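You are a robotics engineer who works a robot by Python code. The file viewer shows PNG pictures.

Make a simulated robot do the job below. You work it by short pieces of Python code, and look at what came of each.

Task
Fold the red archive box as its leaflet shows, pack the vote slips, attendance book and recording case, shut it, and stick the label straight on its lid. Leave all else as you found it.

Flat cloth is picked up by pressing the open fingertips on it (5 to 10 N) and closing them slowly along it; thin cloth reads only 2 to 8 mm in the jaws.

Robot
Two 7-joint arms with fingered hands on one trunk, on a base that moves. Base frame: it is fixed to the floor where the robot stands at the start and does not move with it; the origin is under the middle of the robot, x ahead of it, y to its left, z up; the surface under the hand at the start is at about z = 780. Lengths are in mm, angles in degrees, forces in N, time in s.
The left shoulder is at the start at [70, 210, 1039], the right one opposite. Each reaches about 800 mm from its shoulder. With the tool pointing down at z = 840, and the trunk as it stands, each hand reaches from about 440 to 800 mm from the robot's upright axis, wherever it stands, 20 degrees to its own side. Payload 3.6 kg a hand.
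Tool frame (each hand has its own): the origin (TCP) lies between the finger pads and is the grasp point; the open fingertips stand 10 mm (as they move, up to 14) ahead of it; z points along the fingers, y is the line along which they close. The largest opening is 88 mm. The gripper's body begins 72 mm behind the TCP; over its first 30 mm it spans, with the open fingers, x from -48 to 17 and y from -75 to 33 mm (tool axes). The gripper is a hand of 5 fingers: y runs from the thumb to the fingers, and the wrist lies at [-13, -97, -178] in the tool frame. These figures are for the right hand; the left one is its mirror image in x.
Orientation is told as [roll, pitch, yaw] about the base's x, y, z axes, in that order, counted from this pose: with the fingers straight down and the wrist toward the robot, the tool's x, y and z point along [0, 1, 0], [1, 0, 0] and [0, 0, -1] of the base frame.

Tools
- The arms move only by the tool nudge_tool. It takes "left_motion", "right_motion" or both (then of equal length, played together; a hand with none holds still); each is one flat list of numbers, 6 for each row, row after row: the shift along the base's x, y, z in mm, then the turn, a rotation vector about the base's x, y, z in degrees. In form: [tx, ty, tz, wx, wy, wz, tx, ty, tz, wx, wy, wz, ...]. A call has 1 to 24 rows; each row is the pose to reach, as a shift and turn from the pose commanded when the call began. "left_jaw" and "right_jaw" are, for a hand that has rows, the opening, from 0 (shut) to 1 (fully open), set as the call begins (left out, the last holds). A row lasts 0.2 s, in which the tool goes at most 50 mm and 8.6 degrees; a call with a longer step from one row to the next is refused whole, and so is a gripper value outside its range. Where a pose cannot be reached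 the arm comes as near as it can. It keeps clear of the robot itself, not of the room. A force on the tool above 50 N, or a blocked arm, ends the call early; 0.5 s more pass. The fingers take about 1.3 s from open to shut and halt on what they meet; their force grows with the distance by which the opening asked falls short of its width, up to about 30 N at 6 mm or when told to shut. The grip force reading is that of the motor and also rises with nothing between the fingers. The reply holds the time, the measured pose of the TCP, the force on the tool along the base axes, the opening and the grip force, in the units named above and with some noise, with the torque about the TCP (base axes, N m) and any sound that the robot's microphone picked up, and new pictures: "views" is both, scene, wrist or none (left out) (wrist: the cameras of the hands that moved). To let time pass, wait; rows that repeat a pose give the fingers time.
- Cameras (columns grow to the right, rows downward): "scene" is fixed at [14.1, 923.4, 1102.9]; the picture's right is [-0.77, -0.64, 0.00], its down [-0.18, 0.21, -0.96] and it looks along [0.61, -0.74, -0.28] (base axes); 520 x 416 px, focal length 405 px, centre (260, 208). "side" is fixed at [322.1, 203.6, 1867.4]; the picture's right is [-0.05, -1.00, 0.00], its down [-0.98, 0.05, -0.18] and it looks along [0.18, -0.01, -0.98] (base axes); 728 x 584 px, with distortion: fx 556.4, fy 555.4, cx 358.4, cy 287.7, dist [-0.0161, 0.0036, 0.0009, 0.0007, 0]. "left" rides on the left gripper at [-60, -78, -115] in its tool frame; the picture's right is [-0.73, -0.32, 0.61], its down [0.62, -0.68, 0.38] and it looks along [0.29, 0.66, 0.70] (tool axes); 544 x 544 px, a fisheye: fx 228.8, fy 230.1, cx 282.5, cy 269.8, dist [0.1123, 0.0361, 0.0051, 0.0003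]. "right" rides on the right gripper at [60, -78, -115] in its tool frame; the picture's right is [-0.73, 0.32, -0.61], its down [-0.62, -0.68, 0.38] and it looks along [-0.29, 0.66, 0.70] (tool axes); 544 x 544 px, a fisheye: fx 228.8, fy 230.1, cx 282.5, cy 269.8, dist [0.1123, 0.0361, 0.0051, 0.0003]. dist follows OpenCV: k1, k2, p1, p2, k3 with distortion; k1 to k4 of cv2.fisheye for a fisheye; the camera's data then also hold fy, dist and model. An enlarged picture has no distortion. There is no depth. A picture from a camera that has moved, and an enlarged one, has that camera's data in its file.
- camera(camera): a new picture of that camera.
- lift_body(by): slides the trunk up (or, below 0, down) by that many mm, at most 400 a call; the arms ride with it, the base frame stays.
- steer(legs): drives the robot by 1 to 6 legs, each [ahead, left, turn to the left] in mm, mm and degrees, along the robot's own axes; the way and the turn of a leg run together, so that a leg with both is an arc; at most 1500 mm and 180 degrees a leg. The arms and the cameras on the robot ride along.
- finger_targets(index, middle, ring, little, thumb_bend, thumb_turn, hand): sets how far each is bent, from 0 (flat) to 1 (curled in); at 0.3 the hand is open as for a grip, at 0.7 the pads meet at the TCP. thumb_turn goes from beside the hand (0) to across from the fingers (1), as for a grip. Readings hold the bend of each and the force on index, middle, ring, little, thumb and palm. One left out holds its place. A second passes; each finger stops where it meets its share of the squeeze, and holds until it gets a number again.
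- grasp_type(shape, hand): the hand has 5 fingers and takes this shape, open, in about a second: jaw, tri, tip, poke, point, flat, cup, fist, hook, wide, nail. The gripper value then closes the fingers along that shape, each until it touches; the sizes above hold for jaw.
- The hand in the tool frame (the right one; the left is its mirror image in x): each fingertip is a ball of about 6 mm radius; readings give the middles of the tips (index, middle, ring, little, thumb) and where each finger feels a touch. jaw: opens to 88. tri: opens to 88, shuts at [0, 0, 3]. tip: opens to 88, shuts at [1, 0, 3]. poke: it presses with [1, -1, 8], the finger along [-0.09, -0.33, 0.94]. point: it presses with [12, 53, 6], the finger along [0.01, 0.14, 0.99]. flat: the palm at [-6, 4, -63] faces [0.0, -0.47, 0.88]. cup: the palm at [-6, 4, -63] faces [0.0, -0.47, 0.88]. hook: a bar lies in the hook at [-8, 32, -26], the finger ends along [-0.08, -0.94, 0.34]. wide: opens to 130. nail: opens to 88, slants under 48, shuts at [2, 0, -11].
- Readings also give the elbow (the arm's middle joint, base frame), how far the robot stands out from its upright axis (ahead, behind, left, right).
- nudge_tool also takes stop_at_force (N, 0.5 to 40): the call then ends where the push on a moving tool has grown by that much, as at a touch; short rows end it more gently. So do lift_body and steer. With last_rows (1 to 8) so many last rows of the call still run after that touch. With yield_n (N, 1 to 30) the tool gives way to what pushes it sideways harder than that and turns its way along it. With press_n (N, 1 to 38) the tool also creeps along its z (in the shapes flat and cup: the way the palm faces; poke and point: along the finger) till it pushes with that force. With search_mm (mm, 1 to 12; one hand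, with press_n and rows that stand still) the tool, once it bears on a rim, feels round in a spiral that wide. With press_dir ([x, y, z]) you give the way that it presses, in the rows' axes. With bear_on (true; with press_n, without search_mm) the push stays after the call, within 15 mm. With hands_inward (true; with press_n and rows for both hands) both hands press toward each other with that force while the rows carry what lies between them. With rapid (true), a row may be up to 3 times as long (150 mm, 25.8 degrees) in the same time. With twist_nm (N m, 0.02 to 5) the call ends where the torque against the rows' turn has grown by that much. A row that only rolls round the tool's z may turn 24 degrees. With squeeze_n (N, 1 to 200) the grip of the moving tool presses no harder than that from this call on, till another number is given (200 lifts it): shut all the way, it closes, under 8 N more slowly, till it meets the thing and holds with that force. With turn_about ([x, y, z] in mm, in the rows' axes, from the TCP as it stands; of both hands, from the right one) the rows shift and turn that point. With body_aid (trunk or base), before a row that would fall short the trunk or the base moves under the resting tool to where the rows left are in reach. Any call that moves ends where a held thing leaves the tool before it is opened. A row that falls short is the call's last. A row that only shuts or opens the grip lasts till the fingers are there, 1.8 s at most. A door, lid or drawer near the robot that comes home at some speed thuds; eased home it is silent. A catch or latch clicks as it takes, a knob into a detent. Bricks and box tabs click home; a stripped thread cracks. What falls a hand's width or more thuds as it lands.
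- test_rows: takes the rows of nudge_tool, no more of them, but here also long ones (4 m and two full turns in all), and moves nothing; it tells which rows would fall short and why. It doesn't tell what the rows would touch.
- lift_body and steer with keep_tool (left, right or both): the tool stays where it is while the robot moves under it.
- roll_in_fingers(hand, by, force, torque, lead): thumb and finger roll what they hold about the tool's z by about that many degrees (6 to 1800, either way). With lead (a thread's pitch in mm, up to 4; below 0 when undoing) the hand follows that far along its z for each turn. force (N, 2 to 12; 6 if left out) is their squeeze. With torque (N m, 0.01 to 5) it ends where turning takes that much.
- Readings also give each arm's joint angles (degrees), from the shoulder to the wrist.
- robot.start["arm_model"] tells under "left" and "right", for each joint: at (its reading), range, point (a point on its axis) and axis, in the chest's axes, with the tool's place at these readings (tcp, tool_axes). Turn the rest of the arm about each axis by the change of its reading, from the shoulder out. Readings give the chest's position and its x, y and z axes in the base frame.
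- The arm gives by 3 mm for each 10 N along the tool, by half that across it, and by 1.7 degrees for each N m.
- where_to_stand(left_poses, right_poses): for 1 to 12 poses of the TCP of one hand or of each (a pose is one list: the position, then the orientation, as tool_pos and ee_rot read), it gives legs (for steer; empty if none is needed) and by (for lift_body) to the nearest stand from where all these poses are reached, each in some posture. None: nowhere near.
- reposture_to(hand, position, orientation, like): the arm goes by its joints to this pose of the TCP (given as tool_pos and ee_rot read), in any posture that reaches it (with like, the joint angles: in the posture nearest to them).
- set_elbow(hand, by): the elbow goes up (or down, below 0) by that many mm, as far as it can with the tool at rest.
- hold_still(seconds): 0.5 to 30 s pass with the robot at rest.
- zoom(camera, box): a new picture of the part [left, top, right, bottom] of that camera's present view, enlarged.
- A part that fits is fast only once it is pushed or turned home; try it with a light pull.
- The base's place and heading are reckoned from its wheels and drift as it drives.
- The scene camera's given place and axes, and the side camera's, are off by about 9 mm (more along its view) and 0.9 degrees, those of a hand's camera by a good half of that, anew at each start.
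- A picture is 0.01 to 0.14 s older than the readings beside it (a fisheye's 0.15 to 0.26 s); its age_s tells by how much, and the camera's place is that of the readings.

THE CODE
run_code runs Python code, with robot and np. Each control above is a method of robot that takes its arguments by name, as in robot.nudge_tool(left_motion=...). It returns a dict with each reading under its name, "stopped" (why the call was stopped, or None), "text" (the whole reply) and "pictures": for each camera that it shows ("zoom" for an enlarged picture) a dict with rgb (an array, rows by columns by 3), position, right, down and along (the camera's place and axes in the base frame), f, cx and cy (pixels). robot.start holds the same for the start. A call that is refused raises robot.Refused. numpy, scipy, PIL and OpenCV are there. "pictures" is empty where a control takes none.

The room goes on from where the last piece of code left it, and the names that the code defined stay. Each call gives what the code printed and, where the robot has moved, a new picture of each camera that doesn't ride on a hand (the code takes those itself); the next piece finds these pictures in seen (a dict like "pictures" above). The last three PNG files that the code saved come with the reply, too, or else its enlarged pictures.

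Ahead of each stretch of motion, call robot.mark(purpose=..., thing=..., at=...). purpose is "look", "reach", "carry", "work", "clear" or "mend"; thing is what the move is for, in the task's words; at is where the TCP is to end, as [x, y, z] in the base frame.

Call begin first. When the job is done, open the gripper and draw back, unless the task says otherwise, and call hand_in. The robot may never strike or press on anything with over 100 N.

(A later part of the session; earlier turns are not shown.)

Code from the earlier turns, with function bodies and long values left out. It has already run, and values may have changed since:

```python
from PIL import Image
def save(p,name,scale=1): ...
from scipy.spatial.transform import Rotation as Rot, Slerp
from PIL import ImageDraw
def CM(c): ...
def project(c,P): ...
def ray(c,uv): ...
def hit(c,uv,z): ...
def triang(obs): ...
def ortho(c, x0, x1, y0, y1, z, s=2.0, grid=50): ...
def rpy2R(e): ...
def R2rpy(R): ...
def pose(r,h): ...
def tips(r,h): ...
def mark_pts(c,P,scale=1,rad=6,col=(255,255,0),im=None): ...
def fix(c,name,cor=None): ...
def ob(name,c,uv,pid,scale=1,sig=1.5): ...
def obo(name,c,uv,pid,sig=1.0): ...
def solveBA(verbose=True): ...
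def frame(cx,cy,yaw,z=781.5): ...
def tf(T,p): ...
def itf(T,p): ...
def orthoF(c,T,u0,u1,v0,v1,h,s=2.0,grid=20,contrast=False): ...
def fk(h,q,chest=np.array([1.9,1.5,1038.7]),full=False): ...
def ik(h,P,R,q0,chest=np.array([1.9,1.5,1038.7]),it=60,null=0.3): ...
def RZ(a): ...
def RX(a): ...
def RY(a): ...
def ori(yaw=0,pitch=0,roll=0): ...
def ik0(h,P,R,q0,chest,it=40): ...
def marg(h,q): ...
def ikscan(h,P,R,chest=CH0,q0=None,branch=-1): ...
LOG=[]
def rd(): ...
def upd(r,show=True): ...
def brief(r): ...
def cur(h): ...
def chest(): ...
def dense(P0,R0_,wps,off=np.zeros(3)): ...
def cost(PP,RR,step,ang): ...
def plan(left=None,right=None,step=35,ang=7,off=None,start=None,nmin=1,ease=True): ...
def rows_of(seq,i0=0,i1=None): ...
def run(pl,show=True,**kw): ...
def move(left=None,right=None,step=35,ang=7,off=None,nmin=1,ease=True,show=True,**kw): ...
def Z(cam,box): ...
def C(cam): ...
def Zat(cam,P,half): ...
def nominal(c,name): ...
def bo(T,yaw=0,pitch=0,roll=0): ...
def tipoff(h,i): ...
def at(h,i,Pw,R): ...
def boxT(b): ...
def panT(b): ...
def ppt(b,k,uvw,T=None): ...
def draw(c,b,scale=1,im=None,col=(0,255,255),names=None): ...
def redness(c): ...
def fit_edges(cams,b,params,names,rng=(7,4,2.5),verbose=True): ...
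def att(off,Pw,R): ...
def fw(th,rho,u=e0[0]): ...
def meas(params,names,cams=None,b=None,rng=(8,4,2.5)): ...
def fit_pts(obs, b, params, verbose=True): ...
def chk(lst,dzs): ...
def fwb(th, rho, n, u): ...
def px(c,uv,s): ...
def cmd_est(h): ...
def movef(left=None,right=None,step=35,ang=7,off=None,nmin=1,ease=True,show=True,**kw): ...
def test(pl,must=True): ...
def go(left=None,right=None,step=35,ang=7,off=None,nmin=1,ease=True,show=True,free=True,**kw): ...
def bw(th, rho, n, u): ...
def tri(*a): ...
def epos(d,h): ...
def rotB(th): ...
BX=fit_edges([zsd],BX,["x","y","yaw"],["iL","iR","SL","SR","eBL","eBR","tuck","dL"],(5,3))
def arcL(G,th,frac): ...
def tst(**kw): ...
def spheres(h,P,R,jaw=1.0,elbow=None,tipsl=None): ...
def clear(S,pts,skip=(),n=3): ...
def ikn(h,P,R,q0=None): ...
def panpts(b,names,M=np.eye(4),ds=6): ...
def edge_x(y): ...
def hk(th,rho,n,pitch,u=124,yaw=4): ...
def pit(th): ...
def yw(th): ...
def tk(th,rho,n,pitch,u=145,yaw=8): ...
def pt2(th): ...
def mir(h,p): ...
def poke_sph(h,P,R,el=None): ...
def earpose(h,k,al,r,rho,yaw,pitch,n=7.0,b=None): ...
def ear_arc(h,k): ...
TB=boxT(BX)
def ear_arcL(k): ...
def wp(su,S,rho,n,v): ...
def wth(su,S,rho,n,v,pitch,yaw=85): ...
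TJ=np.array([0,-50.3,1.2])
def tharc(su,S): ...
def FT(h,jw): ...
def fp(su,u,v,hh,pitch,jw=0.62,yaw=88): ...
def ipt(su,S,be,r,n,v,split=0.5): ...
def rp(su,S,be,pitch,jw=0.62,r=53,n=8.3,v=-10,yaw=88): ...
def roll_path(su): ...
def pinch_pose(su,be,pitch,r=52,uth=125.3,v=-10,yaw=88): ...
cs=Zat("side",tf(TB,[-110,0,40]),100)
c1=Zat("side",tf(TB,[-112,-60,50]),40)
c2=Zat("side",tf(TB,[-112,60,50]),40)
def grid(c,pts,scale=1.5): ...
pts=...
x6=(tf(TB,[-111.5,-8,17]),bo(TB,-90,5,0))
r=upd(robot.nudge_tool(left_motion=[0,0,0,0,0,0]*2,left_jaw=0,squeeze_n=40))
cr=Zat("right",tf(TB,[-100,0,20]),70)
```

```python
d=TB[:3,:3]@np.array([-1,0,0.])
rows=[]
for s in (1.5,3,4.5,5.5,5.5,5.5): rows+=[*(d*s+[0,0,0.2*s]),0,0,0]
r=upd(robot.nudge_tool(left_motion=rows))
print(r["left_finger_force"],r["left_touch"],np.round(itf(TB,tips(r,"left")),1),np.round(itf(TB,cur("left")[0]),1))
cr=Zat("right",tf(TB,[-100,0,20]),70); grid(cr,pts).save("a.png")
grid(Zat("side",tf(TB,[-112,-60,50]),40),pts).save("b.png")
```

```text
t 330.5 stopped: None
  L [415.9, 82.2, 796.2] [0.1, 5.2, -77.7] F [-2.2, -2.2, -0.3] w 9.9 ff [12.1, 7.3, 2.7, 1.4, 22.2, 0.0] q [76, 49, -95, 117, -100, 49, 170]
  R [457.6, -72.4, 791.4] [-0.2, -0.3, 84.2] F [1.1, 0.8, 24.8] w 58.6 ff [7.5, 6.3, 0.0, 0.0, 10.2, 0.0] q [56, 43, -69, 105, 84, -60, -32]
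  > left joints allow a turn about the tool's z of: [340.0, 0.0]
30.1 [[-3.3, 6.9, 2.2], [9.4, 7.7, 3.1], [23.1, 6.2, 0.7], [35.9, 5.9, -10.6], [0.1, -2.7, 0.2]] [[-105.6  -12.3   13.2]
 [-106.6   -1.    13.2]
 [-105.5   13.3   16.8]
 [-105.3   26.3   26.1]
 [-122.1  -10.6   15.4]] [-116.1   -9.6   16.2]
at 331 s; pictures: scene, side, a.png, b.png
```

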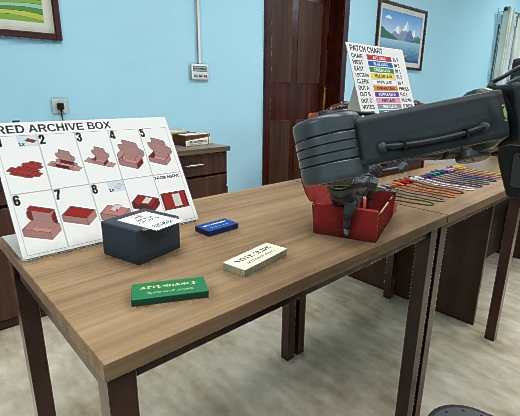

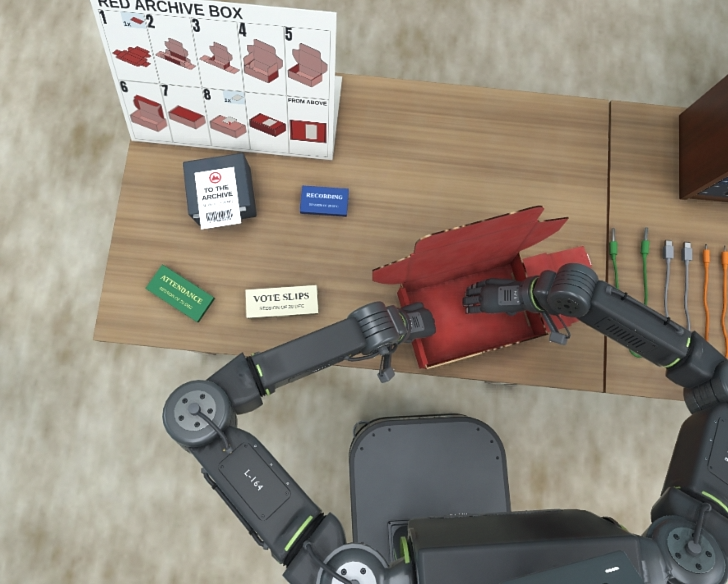

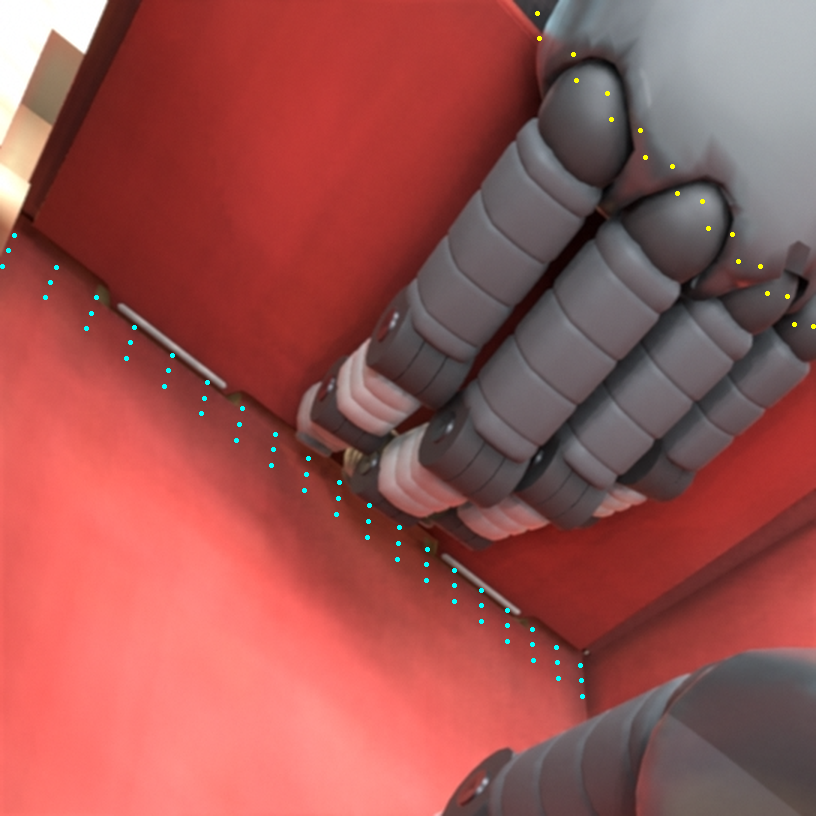

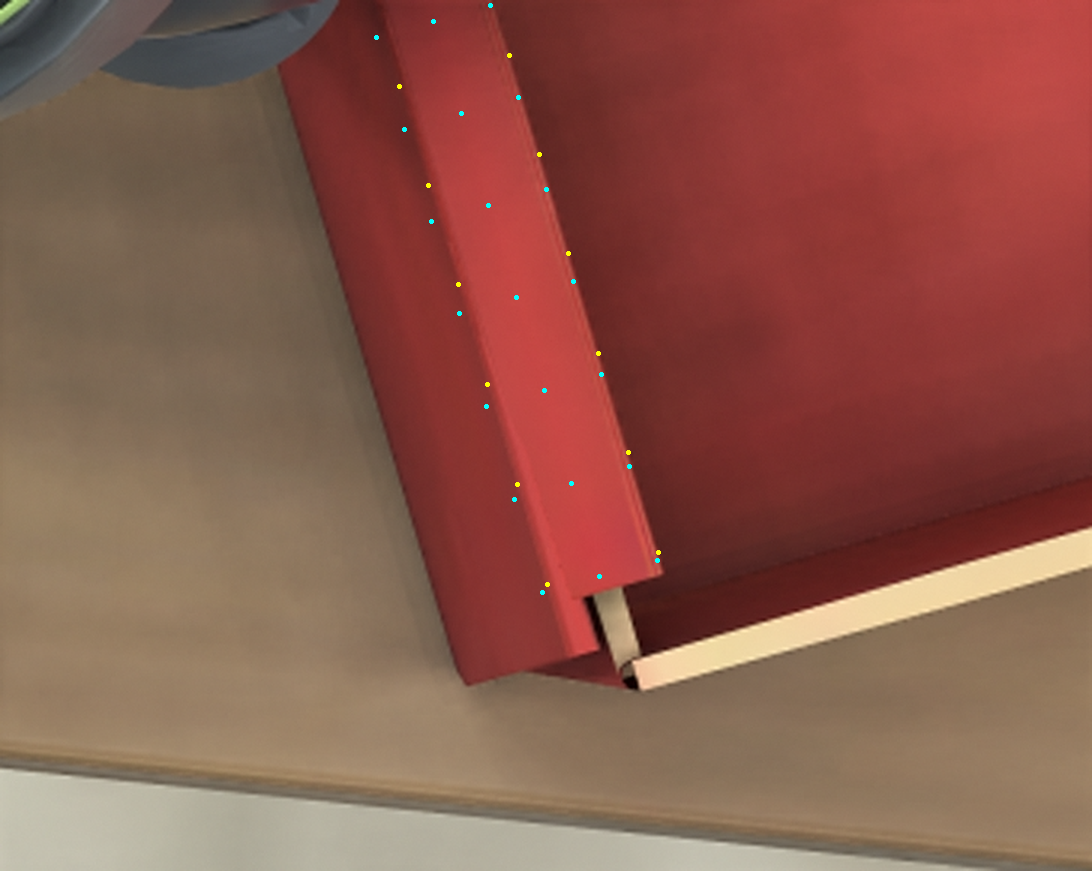

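```python
print(r["text"]); print([ (l["clock"],k,v) for l in LOG[-12:] for k,v in l.items() if "sound" in k or "heard" in k])
save(Zat("right",tf(TB,[-111,-40,4]),28),"a.png"); save(Zat("right",tf(TB,[-111,40,4]),32),"b.png")
```

```text
clock: 330.5
left_tool_pos: [415.9, 82.2, 796.2]
left_ee_rot: [0.1, 5.2, -77.7]
left_ft_force: [-2.2, -2.2, -0.3]
left_mean force: [-2.4, -1.11, -0.25]
left_torque: [-0.02, 0.0, -0.21]
left_gripper_width: 9.9
left_finger_force: 30.1
left_shape: jaw
left_bend: [0.69, 0.67, 0.67, 0.69, 0.66, 1.0]
left_finger forces: [12.1, 7.3, 2.7, 1.4, 22.2, 0.0]
left_fingertips: [[-2.6, 10.7, 2.0], [8.7, 9.7, 2.1], [23.0, 10.4, -1.5], [36.0, 9.7, -10.8], [-1.0, -5.9, 1.3]]
left_touch: [[-3.3, 6.9, 2.2], [9.4, 7.7, 3.1], [23.1, 6.2, 0.7], [35.9, 5.9, -10.6], [0.1, -2.7, 0.2]]
left_joint angles: [75.5, 48.8, -94.7, 116.9, -100.4, 49.2, 169.7]
left_elbow: [286.3, 420.5, 1036.5]
right_tool_pos: [457.6, -72.4, 791.4]
right_ee_rot: [-0.2, -0.3, 84.2]
right_ft_force: [1.1, 0.8, 24.8]
right_mean force: [0.02, 0.52, 23.94]
right_still pressing with: 24
right_torque: [0.12, 0.06, -0.01]
right_gripper_width: 58.6
right_finger_force: 0.2
right_shape: jaw
right_bend: [0.42, 0.44, 0.42, 0.42, 0.44, 0.99]
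right_finger forces: [7.5, 6.3, 0.0, 0.0, 10.2, 0.0]
right_fingertips: [[5.1, 36.4, 3.1], [-8.8, 34.8, 2.2], [-22.6, 36.9, 0.5], [-36.6, 39.0, -10.9], [0.2, -37.5, 1.7]]
right_touch: [[9.0, 39.6, 9.2], [-7.8, 35.1, 9.2], -, -, [4.3, -42.1, 9.4]]
right_joint angles: [55.6, 43.0, -68.8, 104.8, 84.2, -59.9, -32.5]
right_elbow: [275.6, -400.1, 965.9]
left joints allow a turn about the tool's z of: [340.0, 0.0]
trunk travel left (down, up): [-633.0, 307.0]
robot x, y, heading: [-1.7, -2.0, 0.1]
stands out: [514.0, 267.0, 486.0, 472.0]
chest position: [0.9, 0.3, 1096.2]
chest axes: [[1.0, -0.0002, -0.0004], [0.0002, 1.0, -0.0003], [0.0004, 0.0003, 1.0]]
[]
at 331 s; pictures: a.png, b.png
```

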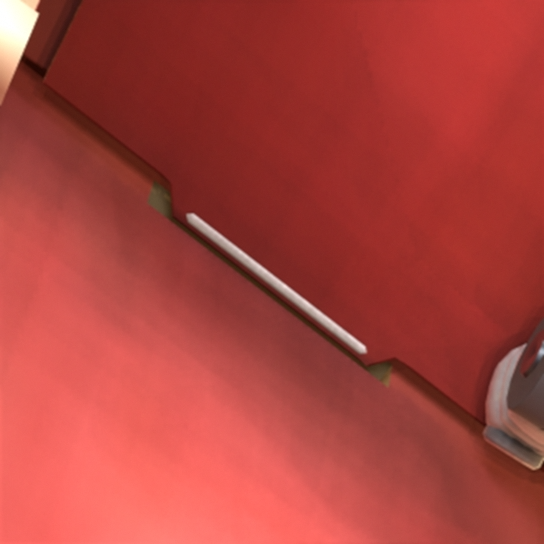

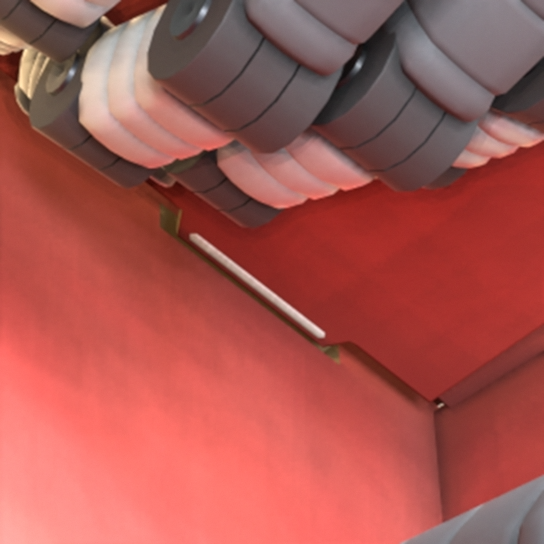

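```python
BX.update(SL=90,pL=90,iL=90,eBL=90,eFL=90,B=84,F=85); TB=boxT(BX)
BX0=dict(BX); TB0=TB.copy()
PLc=cur("left"); relL=(itf(TB0,PLc[0]),TB0[:3,:3].T@PLc[1])
def dragpose(b): T=boxT(b); return (tf(T,relL[0]),T[:3,:3]@relL[1])
def ikpath(h,w,q0=None):
    q0=q0 if q0 is not None else rd()[h+"_joint angles"]; out=[]
    for x in w:
        q,e,el=ikn(h,*x,q0); q0=q; out.append(np.round(q).astype(int).tolist()+[round(e,3)])
    return out
for cy,yaw in ((-20,-29),(-20,-25)):
    cx=edge_x(cy)+(117.6 if yaw==-29 else 103)/np.cos(np.radians(8.2))
    bn=dict(BX0,x=cx,y=cy,yaw=yaw); BX=bn; TB=boxT(bn)
    wl=[dragpose({k:(BX0[k]+(bn[k]-BX0[k])*s) for k in BX0}) for s in (0.25,0.5,0.75,1)]
    print(cx,cy,yaw,"corner",np.round(tf(TB,[268,-69,0])),round(edge_x(tf(TB,[268,-69,0])[1])-tf(TB,[268,-69,0])[0]),"back corner",np.round(tf(TB,[271,69,0])))
    print(" L:",tst(left=wl)[:200])
    P,R=cur("right"); E0=wth(1,0,172,13,-61,-45)
    wr=[(P+[0,0,105],R),(E0[0]+[0,0,110],bo(TB,85,-25,0)),(E0[0]+[0,0,40],E0[1]),E0,wth(1,0,139,12,-58,-45)]+[tharc(1,S) for S in range(8,97,8)]
    print(" R:",tst(right=wr)[:300])
BX=dict(BX0); TB=TB0.copy()
```

```text
451.84673440935364 -20 -29 corner [ 262. -221.  780.] 43 back corner [ 381. -290.  780.]
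 L: every row is in reach
 R: right hand would fall short: row 9, 10, 11, 12, 13, 14, 15, 16, 17, 18, 20, 21, 22, 23, 24 (row 9: joint 4 at its end (1 is at the shoulder); short by 11.0 mm and 1.0 degrees; another posture of the arm reaches the last pose; with body_aid the robot looks for a place from which the rows are in reach
437.0959255456074 -20 -25 corner [ 261. -234.  780.] 41 back corner [ 385. -295.  780.]
 L: every row is in reach
 R: right hand would fall short: row 10, 11, 12, 15, 16, 17, 18, 21 (row 10: joint 4 at its end (1 is at the shoulder); short by 23.0 mm and 3.0 degrees; another posture of the arm reaches the last pose; with body_aid the robot looks for a place from which the rows are in reach)
at 331 s; pictures: scene, side
```

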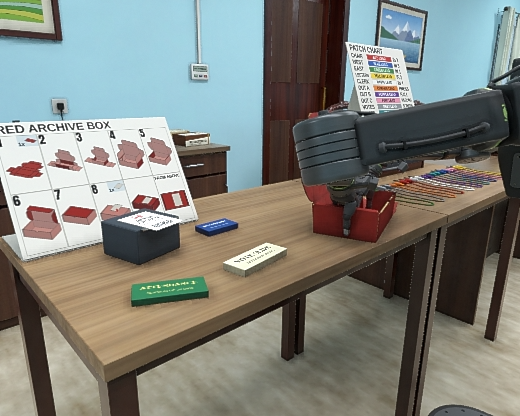

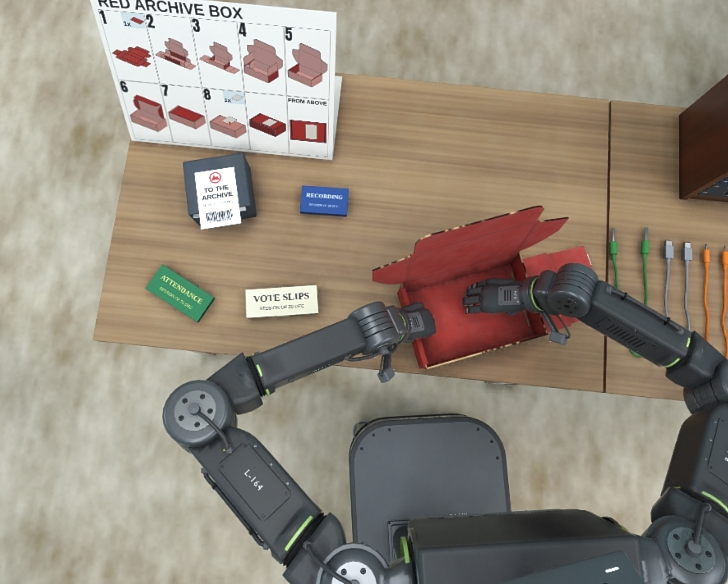

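```python
def tharc(su,S,yaw=85): return wth(su,S,137,8.5,np.interp(S,[30,80],[-58,-18]),np.interp(S,[45,95],[-45,-25]),yaw)
BN=dict(BX0,x=452,y=-18,yaw=-29); BX=BN; TB=boxT(BN)
P,R=cur("right")
for yaw in (105,115):
    E0=wth(1,0,172,13,-61,-45,yaw)
    wr=[(P+[0,0,105],R),(tf(TB,[200,-20,120]),bo(TB,yaw,-22,0)),(E0[0]+[0,0,40],E0[1]),E0,wth(1,0,139,12,-58,-45,yaw)]+[tharc(1,S,yaw) for S in range(8,97,8)]
    w2=[wth(1,S,137,8.5,-18,np.interp(S,[45,95],[-45,-25]),yaw) for S in (88,78,68,58)]+[fp(1,185,-12,166,-42,yaw=100),fp(1,222,-10,148,-42,yaw=92)]+roll_path(1)+[pinch_pose(1,140,-7)[0],(tf(TB,[116,-8,16]),bo(TB,90,5,0))]
    print(yaw,tst(right=wr)[:300]); 
    print("   q4/q6:",[(q[3],q[5]) for q in ikpath("right",wr+w2)][::2])
    try: print("  ",robot.test_rows(right_motion=rows_of([cmd_est("right")]+(wr[:4]+wr[6::4]+w2[3:6]+w2[7::3]+w2[-2:])[:24]))["text"].split("\n")[0][:300])
    except robot.Refused as e: print(e)
BX=dict(BX0); TB=TB0.copy()
```

```text
105 right hand would fall short: row 13, 14, 15, 16 (row 13: joint 3, 5 at its end (1 is at the shoulder); short by 22.0 mm and 1.0 degrees; another posture of the arm reaches the last pose; with body_aid the robot looks for a place from which the rows are in reach)
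   q4/q6: [(109, -70), (128, -45), (123, -40), (129, -38), (134, -35), (136, -30), (137, -24), (134, -27), (131, -31), (134, -26), (133, -28), (133, -35), (132, -30), (136, -20), (139, -11), (140, -6), (141, -13), (140, -21), (138, -27), (136, -31), (132, -51)]
   right hand would fall short: row 4, 5, 6, 9 (row 4: joint 3, 5 at its end (1 is at the shoulder); short by 41.0 mm and 0.0 degrees; another posture of the arm reaches the last pose; with body_aid the robot looks for a place from which the rows are in reach)
115 right hand would fall short: row 13, 14, 15, 16, 17, 18, 19 (row 13: joint 3, 5 at its end (1 is at the shoulder); short by 22.0 mm and 1.0 degrees; another posture of the arm reaches the last pose; with body_aid the robot looks for a place from which the rows are in reach)
   q4/q6: [(109, -70), (124, -52), (119, -47), (125, -46), (130, -44), (131, -41), (132, -37), (129, -39), (127, -42), (129, -39), (128, -41), (133, -36), (132, -31), (136, -21), (139, -11), (140, -7), (141, -16), (140, -25), (138, -32), (136, -36), (132, -56)]
   right hand would fall short: row 3, 4, 5, 6, 7, 9 (row 3: joint 3, 5 at its end (1 is at the shoulder); short by 4.0 mm and 1.0 degrees; another posture of the arm reaches the last pose; with body_aid the robot looks for a place from which the rows are in reach)
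at 331 s; pictures: scene, side
```

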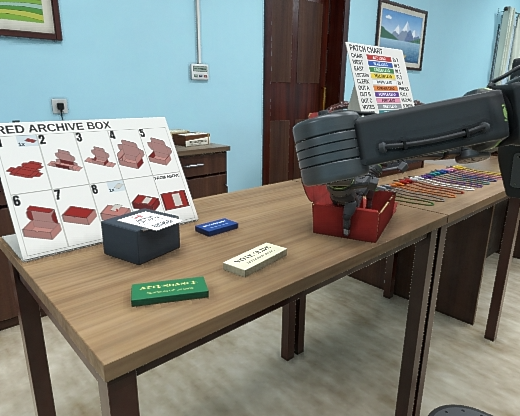

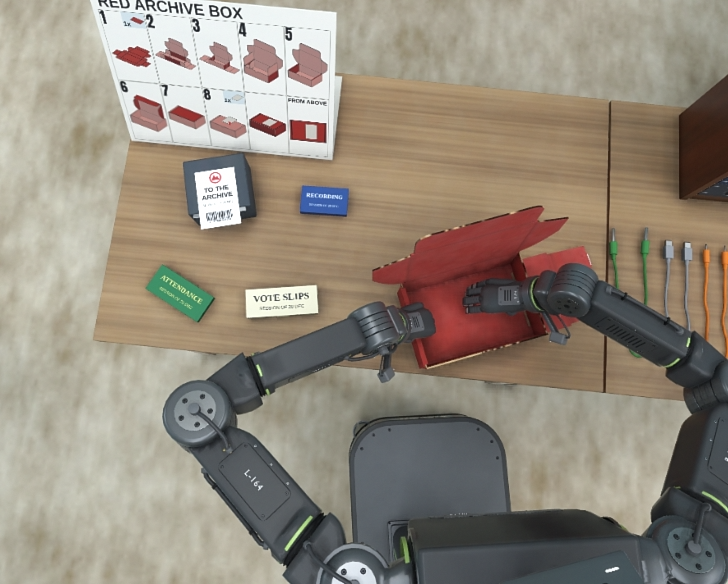

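```python
BX=BN; TB=boxT(BN)
def wth(su,S,rho,n,v,pitch,yaw=85,roll=0): return att(TJ,wp(su,S,rho,n,v),bo(TB,su*yaw,pitch,0)@RY(0) if roll==0 else bo(TB,su*yaw,pitch,0)@Rot.from_rotvec(np.radians(roll)*np.array([0,0.48,0.877])).as_matrix())
P,R=cur("right")
for yaw,p0,roll in ((95,-45,0),(95,-35,0),(100,-30,0),(100,-40,25),(100,-40,-25),(90,-38,0)):
    pp=lambda S:np.interp(S,[45,95],[p0,-25])
    E0=wth(1,0,172,13,-61,p0,yaw,roll)
    wr=[(P+[0,0,105],R),(tf(TB,[200,-20,120]),bo(TB,yaw,-22,0)),(E0[0]+[0,0,40],E0[1]),E0,wth(1,0,139,12,-58,p0,yaw,roll)]+[wth(1,S,137,8.5,np.interp(S,[30,80],[-58,-18]),pp(S),yaw,roll) for S in range(8,97,8)]
    print(yaw,p0,roll,tst(right=wr)[:170]); qq=ikpath("right",wr); print("    ",qq[3],qq[10],qq[-1])
BX=dict(BX0); TB=TB0.copy()
```

```text
95 -45 0 right hand would fall short: row 13, 14, 15, 16 (row 13: joint 3, 5 at its end (1 is at the shoulder); short by 20.0 mm and 1.0 degrees; another posture of the arm reache
     [69, 95, -127, 125, 199, -40, -159, np.float64(0.0)] [75, 96, -107, 141, 188, -20, -127, np.float64(0.0)] [88, 67, -96, 136, 76, -23, 9, np.float64(0.0)]
95 -35 0 right hand would fall short: row 14, 15 (row 14: joint 3, 5 at its end (1 is at the shoulder); short by 24.0 mm and 0.0 degrees; another posture of the arm reaches the la
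     [67, 97, -120, 131, 189, -26, -147, np.float64(0.0)] [61, 94, -87, 143, 150, -13, -85, np.float64(0.0)] [69, 66, -74, 136, 77, -32, 5, np.float64(0.0)]
100 -30 0 every row is in reach
     [46, 95, -97, 132, 176, -24, -134, np.float64(0.0)] [49, 92, -72, 142, 132, -19, -65, np.float64(0.0)] [63, 65, -68, 134, 88, -34, -8, np.float64(0.0)]
100 -40 25 right hand would fall short: row 14, 15, 16, 17 (row 14: joint 3, 5 at its end (1 is at the shoulder); short by 17.0 mm and 1.0 degrees; another posture of the arm reache
     [43, 92, -97, 122, 195, -36, -127, np.float64(0.0)] [52, 92, -80, 135, 173, -20, -85, np.float64(0.0)] [74, 66, -81, 130, 88, -29, 15, np.float64(0.0)]
100 -40 -25 right hand would fall short: row 15, 16 (row 15: joint 3, 5 at its end (1 is at the shoulder); short by 17.0 mm and 0.0 degrees; another posture of the arm reaches the la
     [55, 96, -112, 129, 185, -36, -173, np.float64(0.0)] [60, 96, -90, 144, 166, -22, -130, np.float64(0.0)] [74, 66, -80, 138, 89, -30, -31, np.float64(0.0)]
90 -38 0 right hand would fall short: row 13, 14, 15, 18, 19, 20 (row 13: joint 3, 5 at its end (1 is at the shoulder); short by 10.0 mm and 0.0 degrees; another posture of the ar
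     [97, 103, -149, 131, 184, -26, -144, np.float64(0.0)] [75, 96, -104, 145, 166, -9, -102, np.float64(0.0)] [57, 64, -62, 138, 67, -38, 14, np.float64(0.0)]
at 331 s; pictures: scene, side
```

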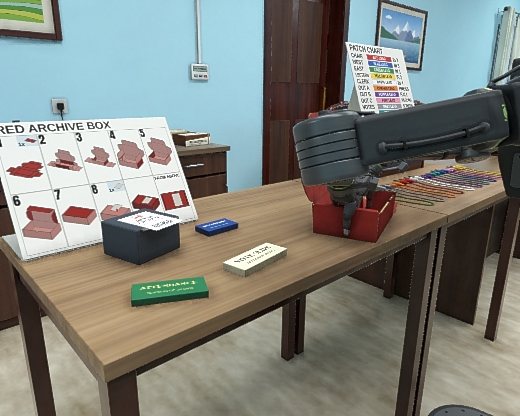

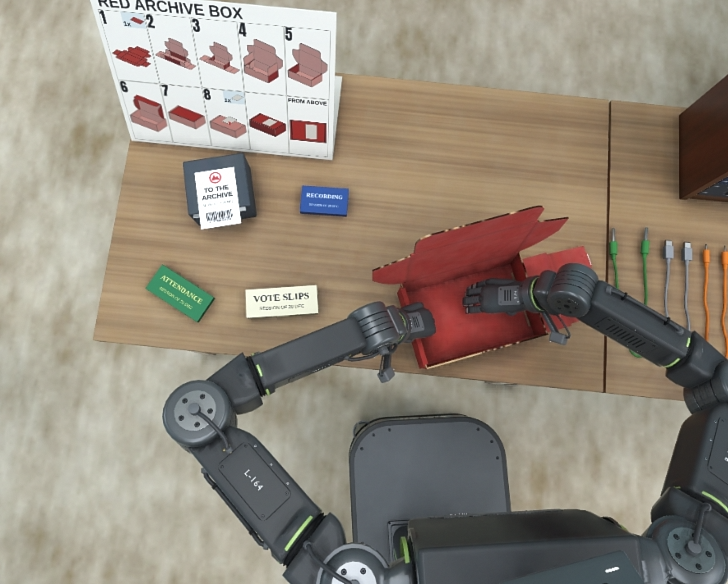

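```python
robot.mark(purpose="carry",thing="red archive box: turn it so the right wing overhangs the table edge",at=dragpose(BN)[0].round().tolist())
P,R=cur("right")
r=go(right=[(tf(TB0,[48,-8,60]),R),(tf(TB0,[62,-12,108]),bo(TB0,76,-4,0))],step=35,show=False)
def mix(s): return {k:(BX0[k]+(BN[k]-BX0[k])*s) for k in BX0}
ss=(0.2,0.4,0.6,0.8,1.0)
wl=[(dragpose(mix(s))[0]+[0,0,0.5],dragpose(mix(s))[1]) for s in ss]
wr=[(tf(boxT(mix(s)),[62+(255-62)*s,-12-40*s,108+15*np.sin(np.pi*s)-20*s**3]),bo(boxT(mix(s)),76+24*s,-4-24*s,0)) for s in ss]
r=go(left=wl,right=wr,step=22,ang=4,right_jaw=1.0,free=False)
cs=Zat("side",tf(boxT(BN),[60,20,20]),300); cr=C("right"); cz=Zat("scene",tf(boxT(BN),[0,0,80]),260)
b=fit_edges([cs,cr,cz],BN,["x","y","yaw","B","lid"],["dR","dL","tuck","iR","SR","SL","F"],rng=(16,10,6,3))
draw(cs,b,1.5).save("a.png"); draw(cr,b,1.5).save("b.png"); draw(cz,b,1.5).save("c.png")
```

```text
t 335.8 stopped: None
  L [498.9, 86.1, 796.3] [0.3, 5.2, -119.5] F [0.3, 0.5, 0.9] w 9.0 ff [14.1, 6.4, 2.0, 0.0, 22.7, 0.1] q [78, 32, -91, 81, -68, 71, 102]
  R [284.4, -217.2, 866.5] [0.0, -28.2, 70.6] F [0.9, 0.0, -0.1] w 87.6 ff [0.0, 0.0, 0.0, 0.0, 0.0, 0.0] q [45, 106, -81, 139, 165, -28, -111]
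  > left joints allow a turn about the tool's z of: [50.0, -50.0]
  > right joints allow a turn about the tool's z of: [20.0, -150.0]
fit n=792 med=0.97 {'x': 463.9, 'y': -26.1, 'yaw': -21.5, 'B': 84.0, 'lid': -0.7}
at 336 s; pictures: scene, side, a.png, b.png, c.png
```

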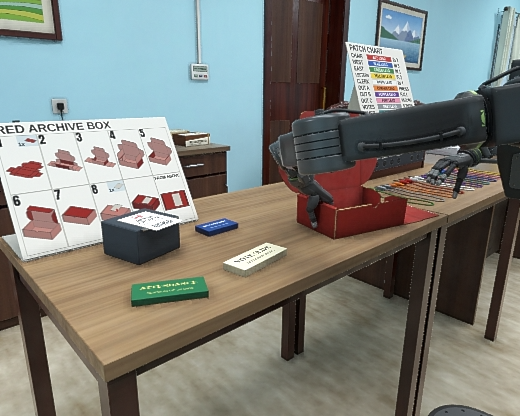

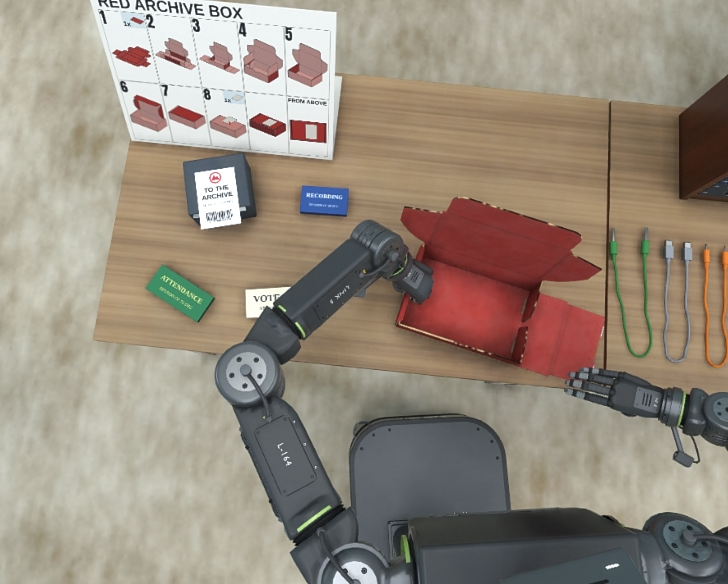

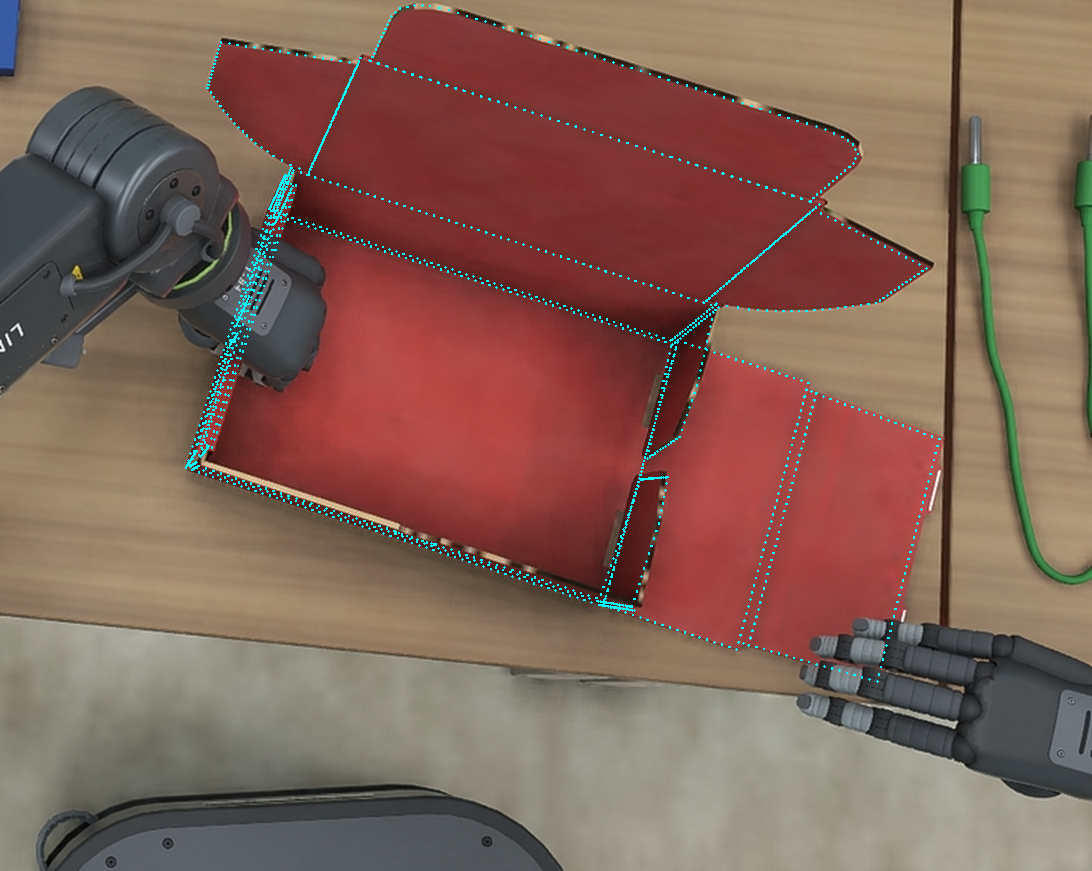

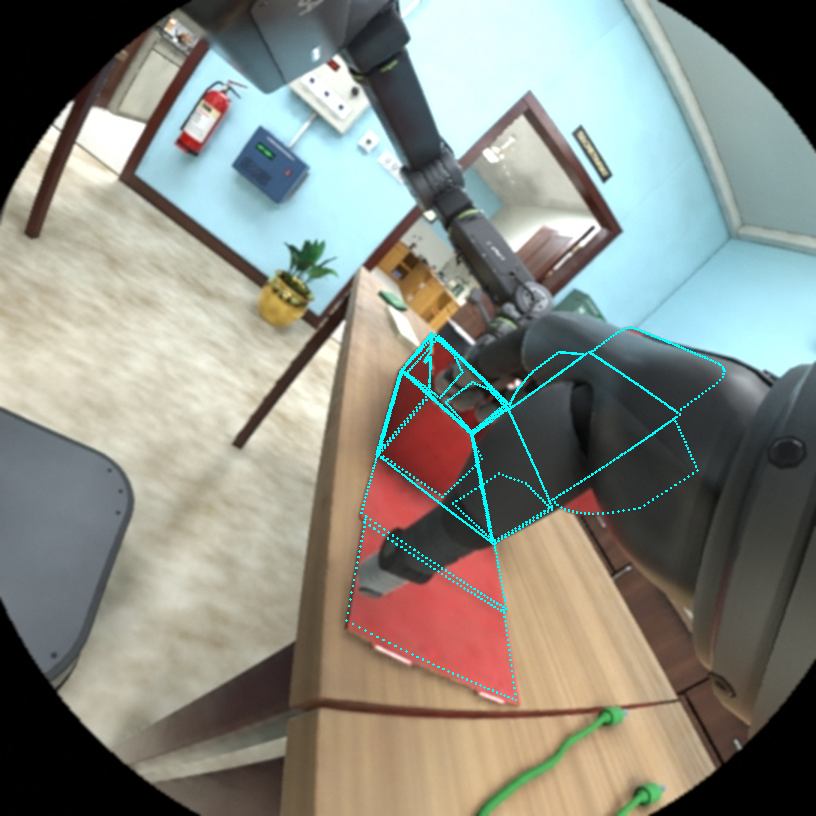

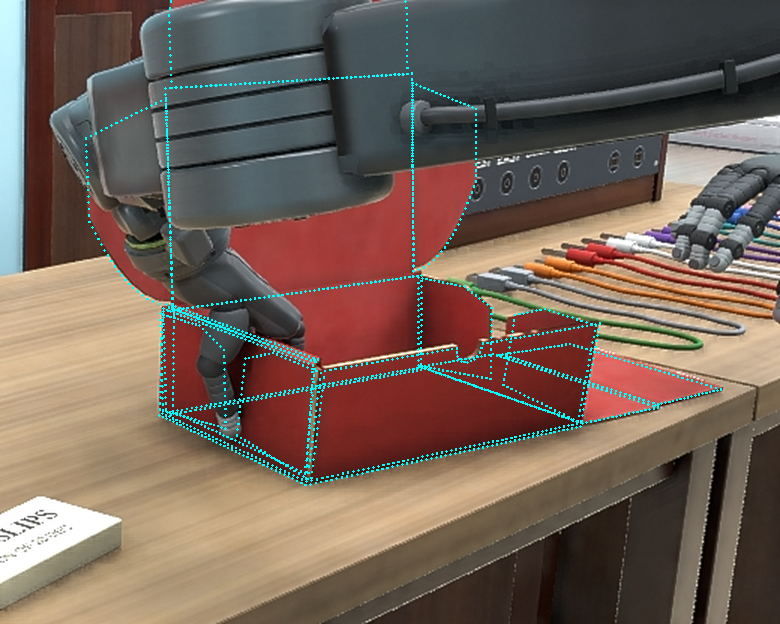

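```python
BX=dict(BX0,x=463.9,y=-26.1,yaw=-21.5); TB=boxT(BX)
P,R=cur("left"); rel=itf(TB,P); print(rel)
BN=dict(BX,x=445,y=-22,yaw=-26.5); Tn=boxT(BN)
wl=[(tf(Tn,rel),RZ(-7)@R)]
r=go(left=wl,step=10,ang=2.5,free=False)
cs=Zat("side",tf(boxT(BN),[60,20,20]),300); cr=C("right"); cz=Zat("scene",tf(boxT(BN),[0,0,80]),260)
b=fit_edges([cs,cr,cz],BN,["x","y","yaw","B","lid"],["dR","dL","tuck","iR","SR","SL","F"],rng=(16,10,6,3))
c=tf(boxT(b),[268,-69,0]); print("overhang",edge_x(c[1])-c[0])
draw(cs,b,1.5).save("a.png"); draw(cr,b,1.5).save("b.png")
```

```text
[-117.2   -8.6   16.3]
t 337.9 stopped: None
  L [491.0, 86.9, 797.9] [0.2, 4.9, -126.1] F [-0.2, -0.1, 0.4] w 9.1 ff [13.1, 6.4, 2.5, 0.0, 21.9, 0.0] q [82, 32, -99, 81, -62, 70, 95]
  R [284.2, -217.2, 866.5] [0.1, -28.0, 70.8] F [0.1, 0.7, 0.3] w 87.6 ff [0.0, 0.1, 0.1, 0.0, 0.0, 0.0] q [48, 106, -84, 138, 163, -28, -109]
  > left joints allow a turn about the tool's z of: [50.0, -50.0]
fit n=786 med=0.99 {'x': 440.6, 'y': -22.3, 'yaw': -28.7, 'B': 83.6, 'lid': 0.3}
overhang 52.25478919178238
at 338 s; pictures: scene, side, a.png, b.png
```

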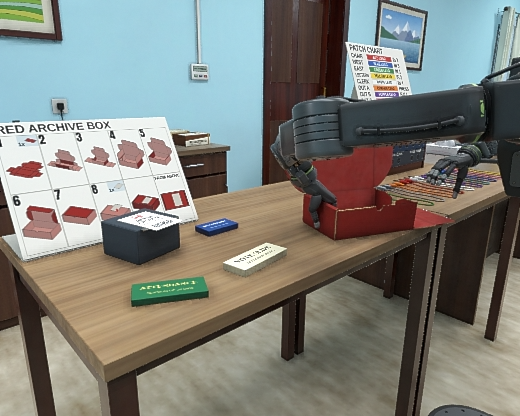

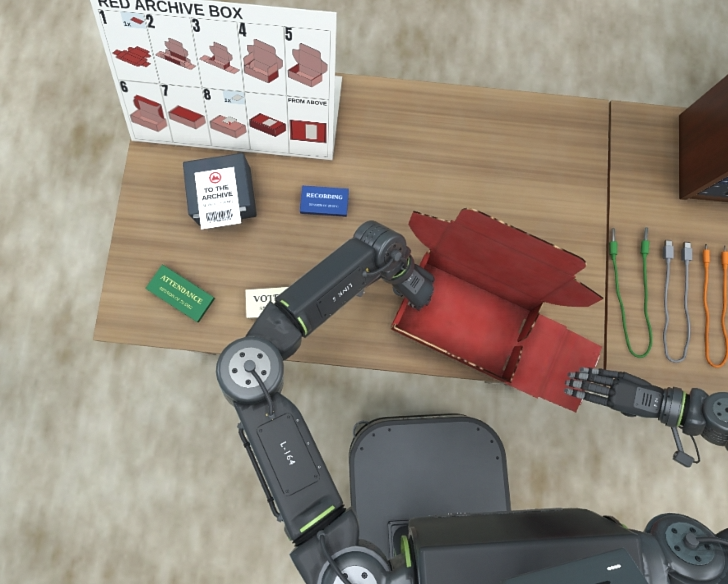

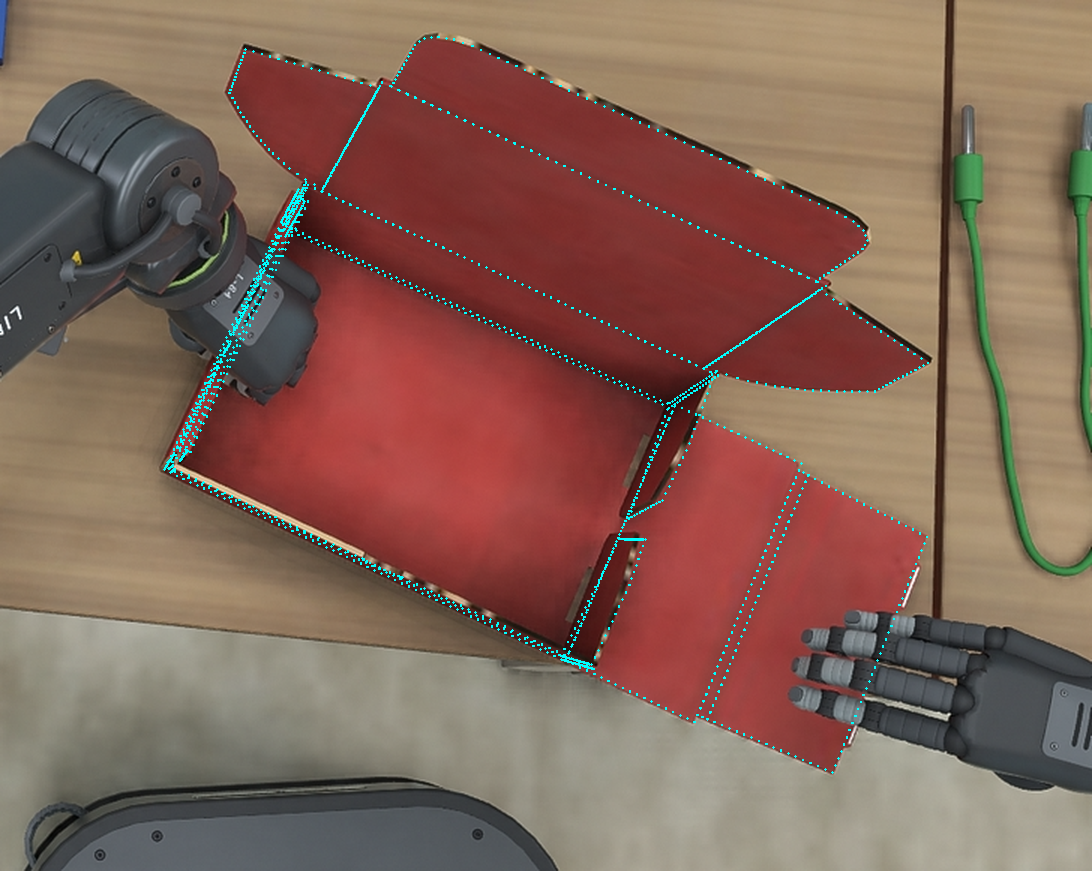

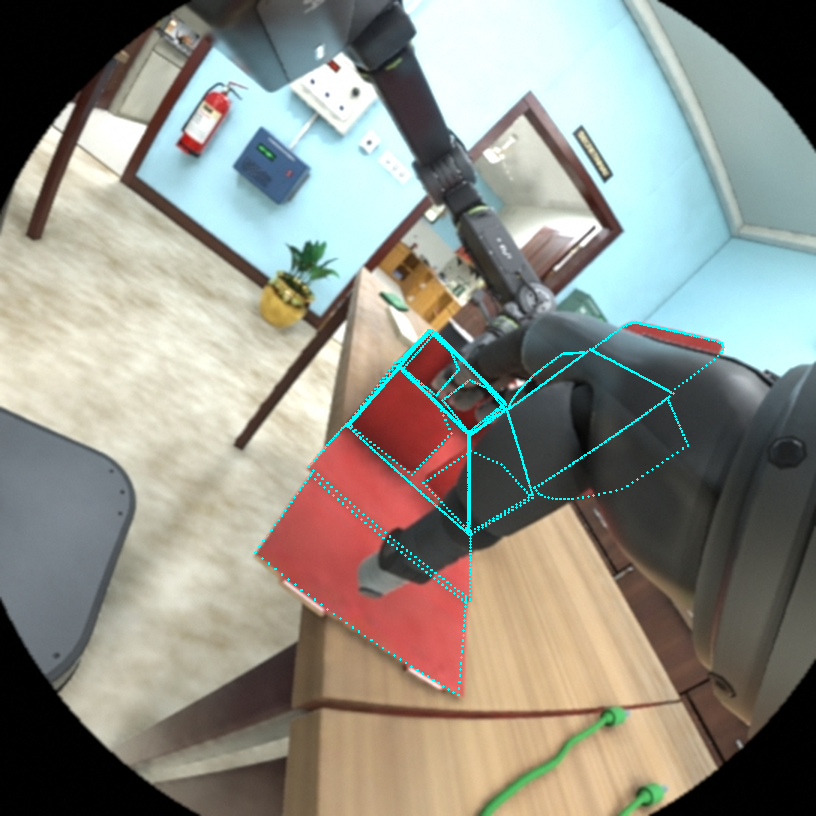

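```python
BX=dict(BX,x=440.6,y=-22.3,yaw=-28.7,B=83.6,lid=0); TB=boxT(BX)
YW=104
def tharcR(S): return wth(1,S,np.interp(S,[0,35],[144,137]),8.5,np.interp(S,[30,80],[-56,-18]),np.interp(S,[45,95],[-30,-25]),YW)
E0=wth(1,0,170,26,-56,-30,YW); E1=wth(1,0,144,25,-56,-30,YW)
wr=[(E0[0]+[0,0,45],E0[1]),E0]
print(tst(right=wr+[E1]+[tharcR(S) for S in range(0,97,8)]))
HL=(tf(TB,[-45,-5,14]),bo(TB,-70,0,0))
robot.mark(purpose="reach",thing="red archive box: hold the base (left), right side wall from below (right)",at=HL[0].round().tolist())
P,R=cur("left")
r=upd(robot.nudge_tool(left_motion=[0,0,1,0,0,0],left_jaw=0.45),False)
wl=[(P+[0,0,45],R),(tf(TB,[-112,-8,96]),bo(TB,-88,0,0)),(tf(TB,[-55,-5,98]),bo(TB,-72,0,0)),(tf(TB,[-45,-5,65]),HL[1]),HL]
r=go(left=wl,right=wr,step=32,ang=8,left_jaw=0.7,free=False)
print(np.round(itf(TB,tips(r,"left"))),np.round(itf(TB,tips(r,"right"))))
cs=Zat("side",tf(TB,[40,20,20]),260); cl=C("left"); cz=Zat("scene",tf(TB,[0,0,60]),200)
b=fit_edges([cs,cl,cz],BX,["x","y","yaw","B","F"],["dR","dL","tuck","iR","SR","SL","F"],rng=(8,5,3))
draw(cs,b,1.5).save("a.png"); save(cl,"b.png",1.5); save(cz,"c.png",2)
```

```text
right hand would fall short: row 4 (row 4: joint 3, 5 at its end (1 is at the shoulder); short by 7.0 mm and 0.0 degrees; another posture of the arm reaches the last pose; with body_aid the robot looks for a place from which the rows are in reach)
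t 342.2 stopped: None
  L [459.1, 18.8, 793.7] [0.0, 0.3, -98.7] F [0.3, 0.1, -0.2] w 61.1 ff [0.1, 0.0, 0.1, 0.0, 0.3, 0.0] q [89, 32, -111, 96, -64, 41, 129]
  R [263.3, -206.0, 782.9] [-0.2, -30.1, 75.3] F [0.3, 0.7, 0.8] w 87.6 ff [0.1, 0.0, 0.1, 0.0, 0.0, 0.0] q [82, 96, -132, 129, 165, -29, -127]
  > left joints allow a turn about the tool's z of: [80.0, -20.0]
  > right joints allow a turn about the tool's z of: [20.0, -150.0]
[[ -8.   5.  11.]
 [-12.  18.  11.]
 [-18.  30.  13.]
 [-21.  43.  25.]
 [-80. -16.  11.]] [[206. -83.  26.]
 [200. -69.  26.]
 [198. -55.  29.]
 [207. -40.  38.]
 [288. -58. -24.]]
fit n=550 med=0.58 {'x': 442.5, 'y': -12.1, 'yaw': -29.0, 'B': 83.4, 'F': 86.3}
at 342 s; pictures: scene, side, a.png, b.png, c.png
```

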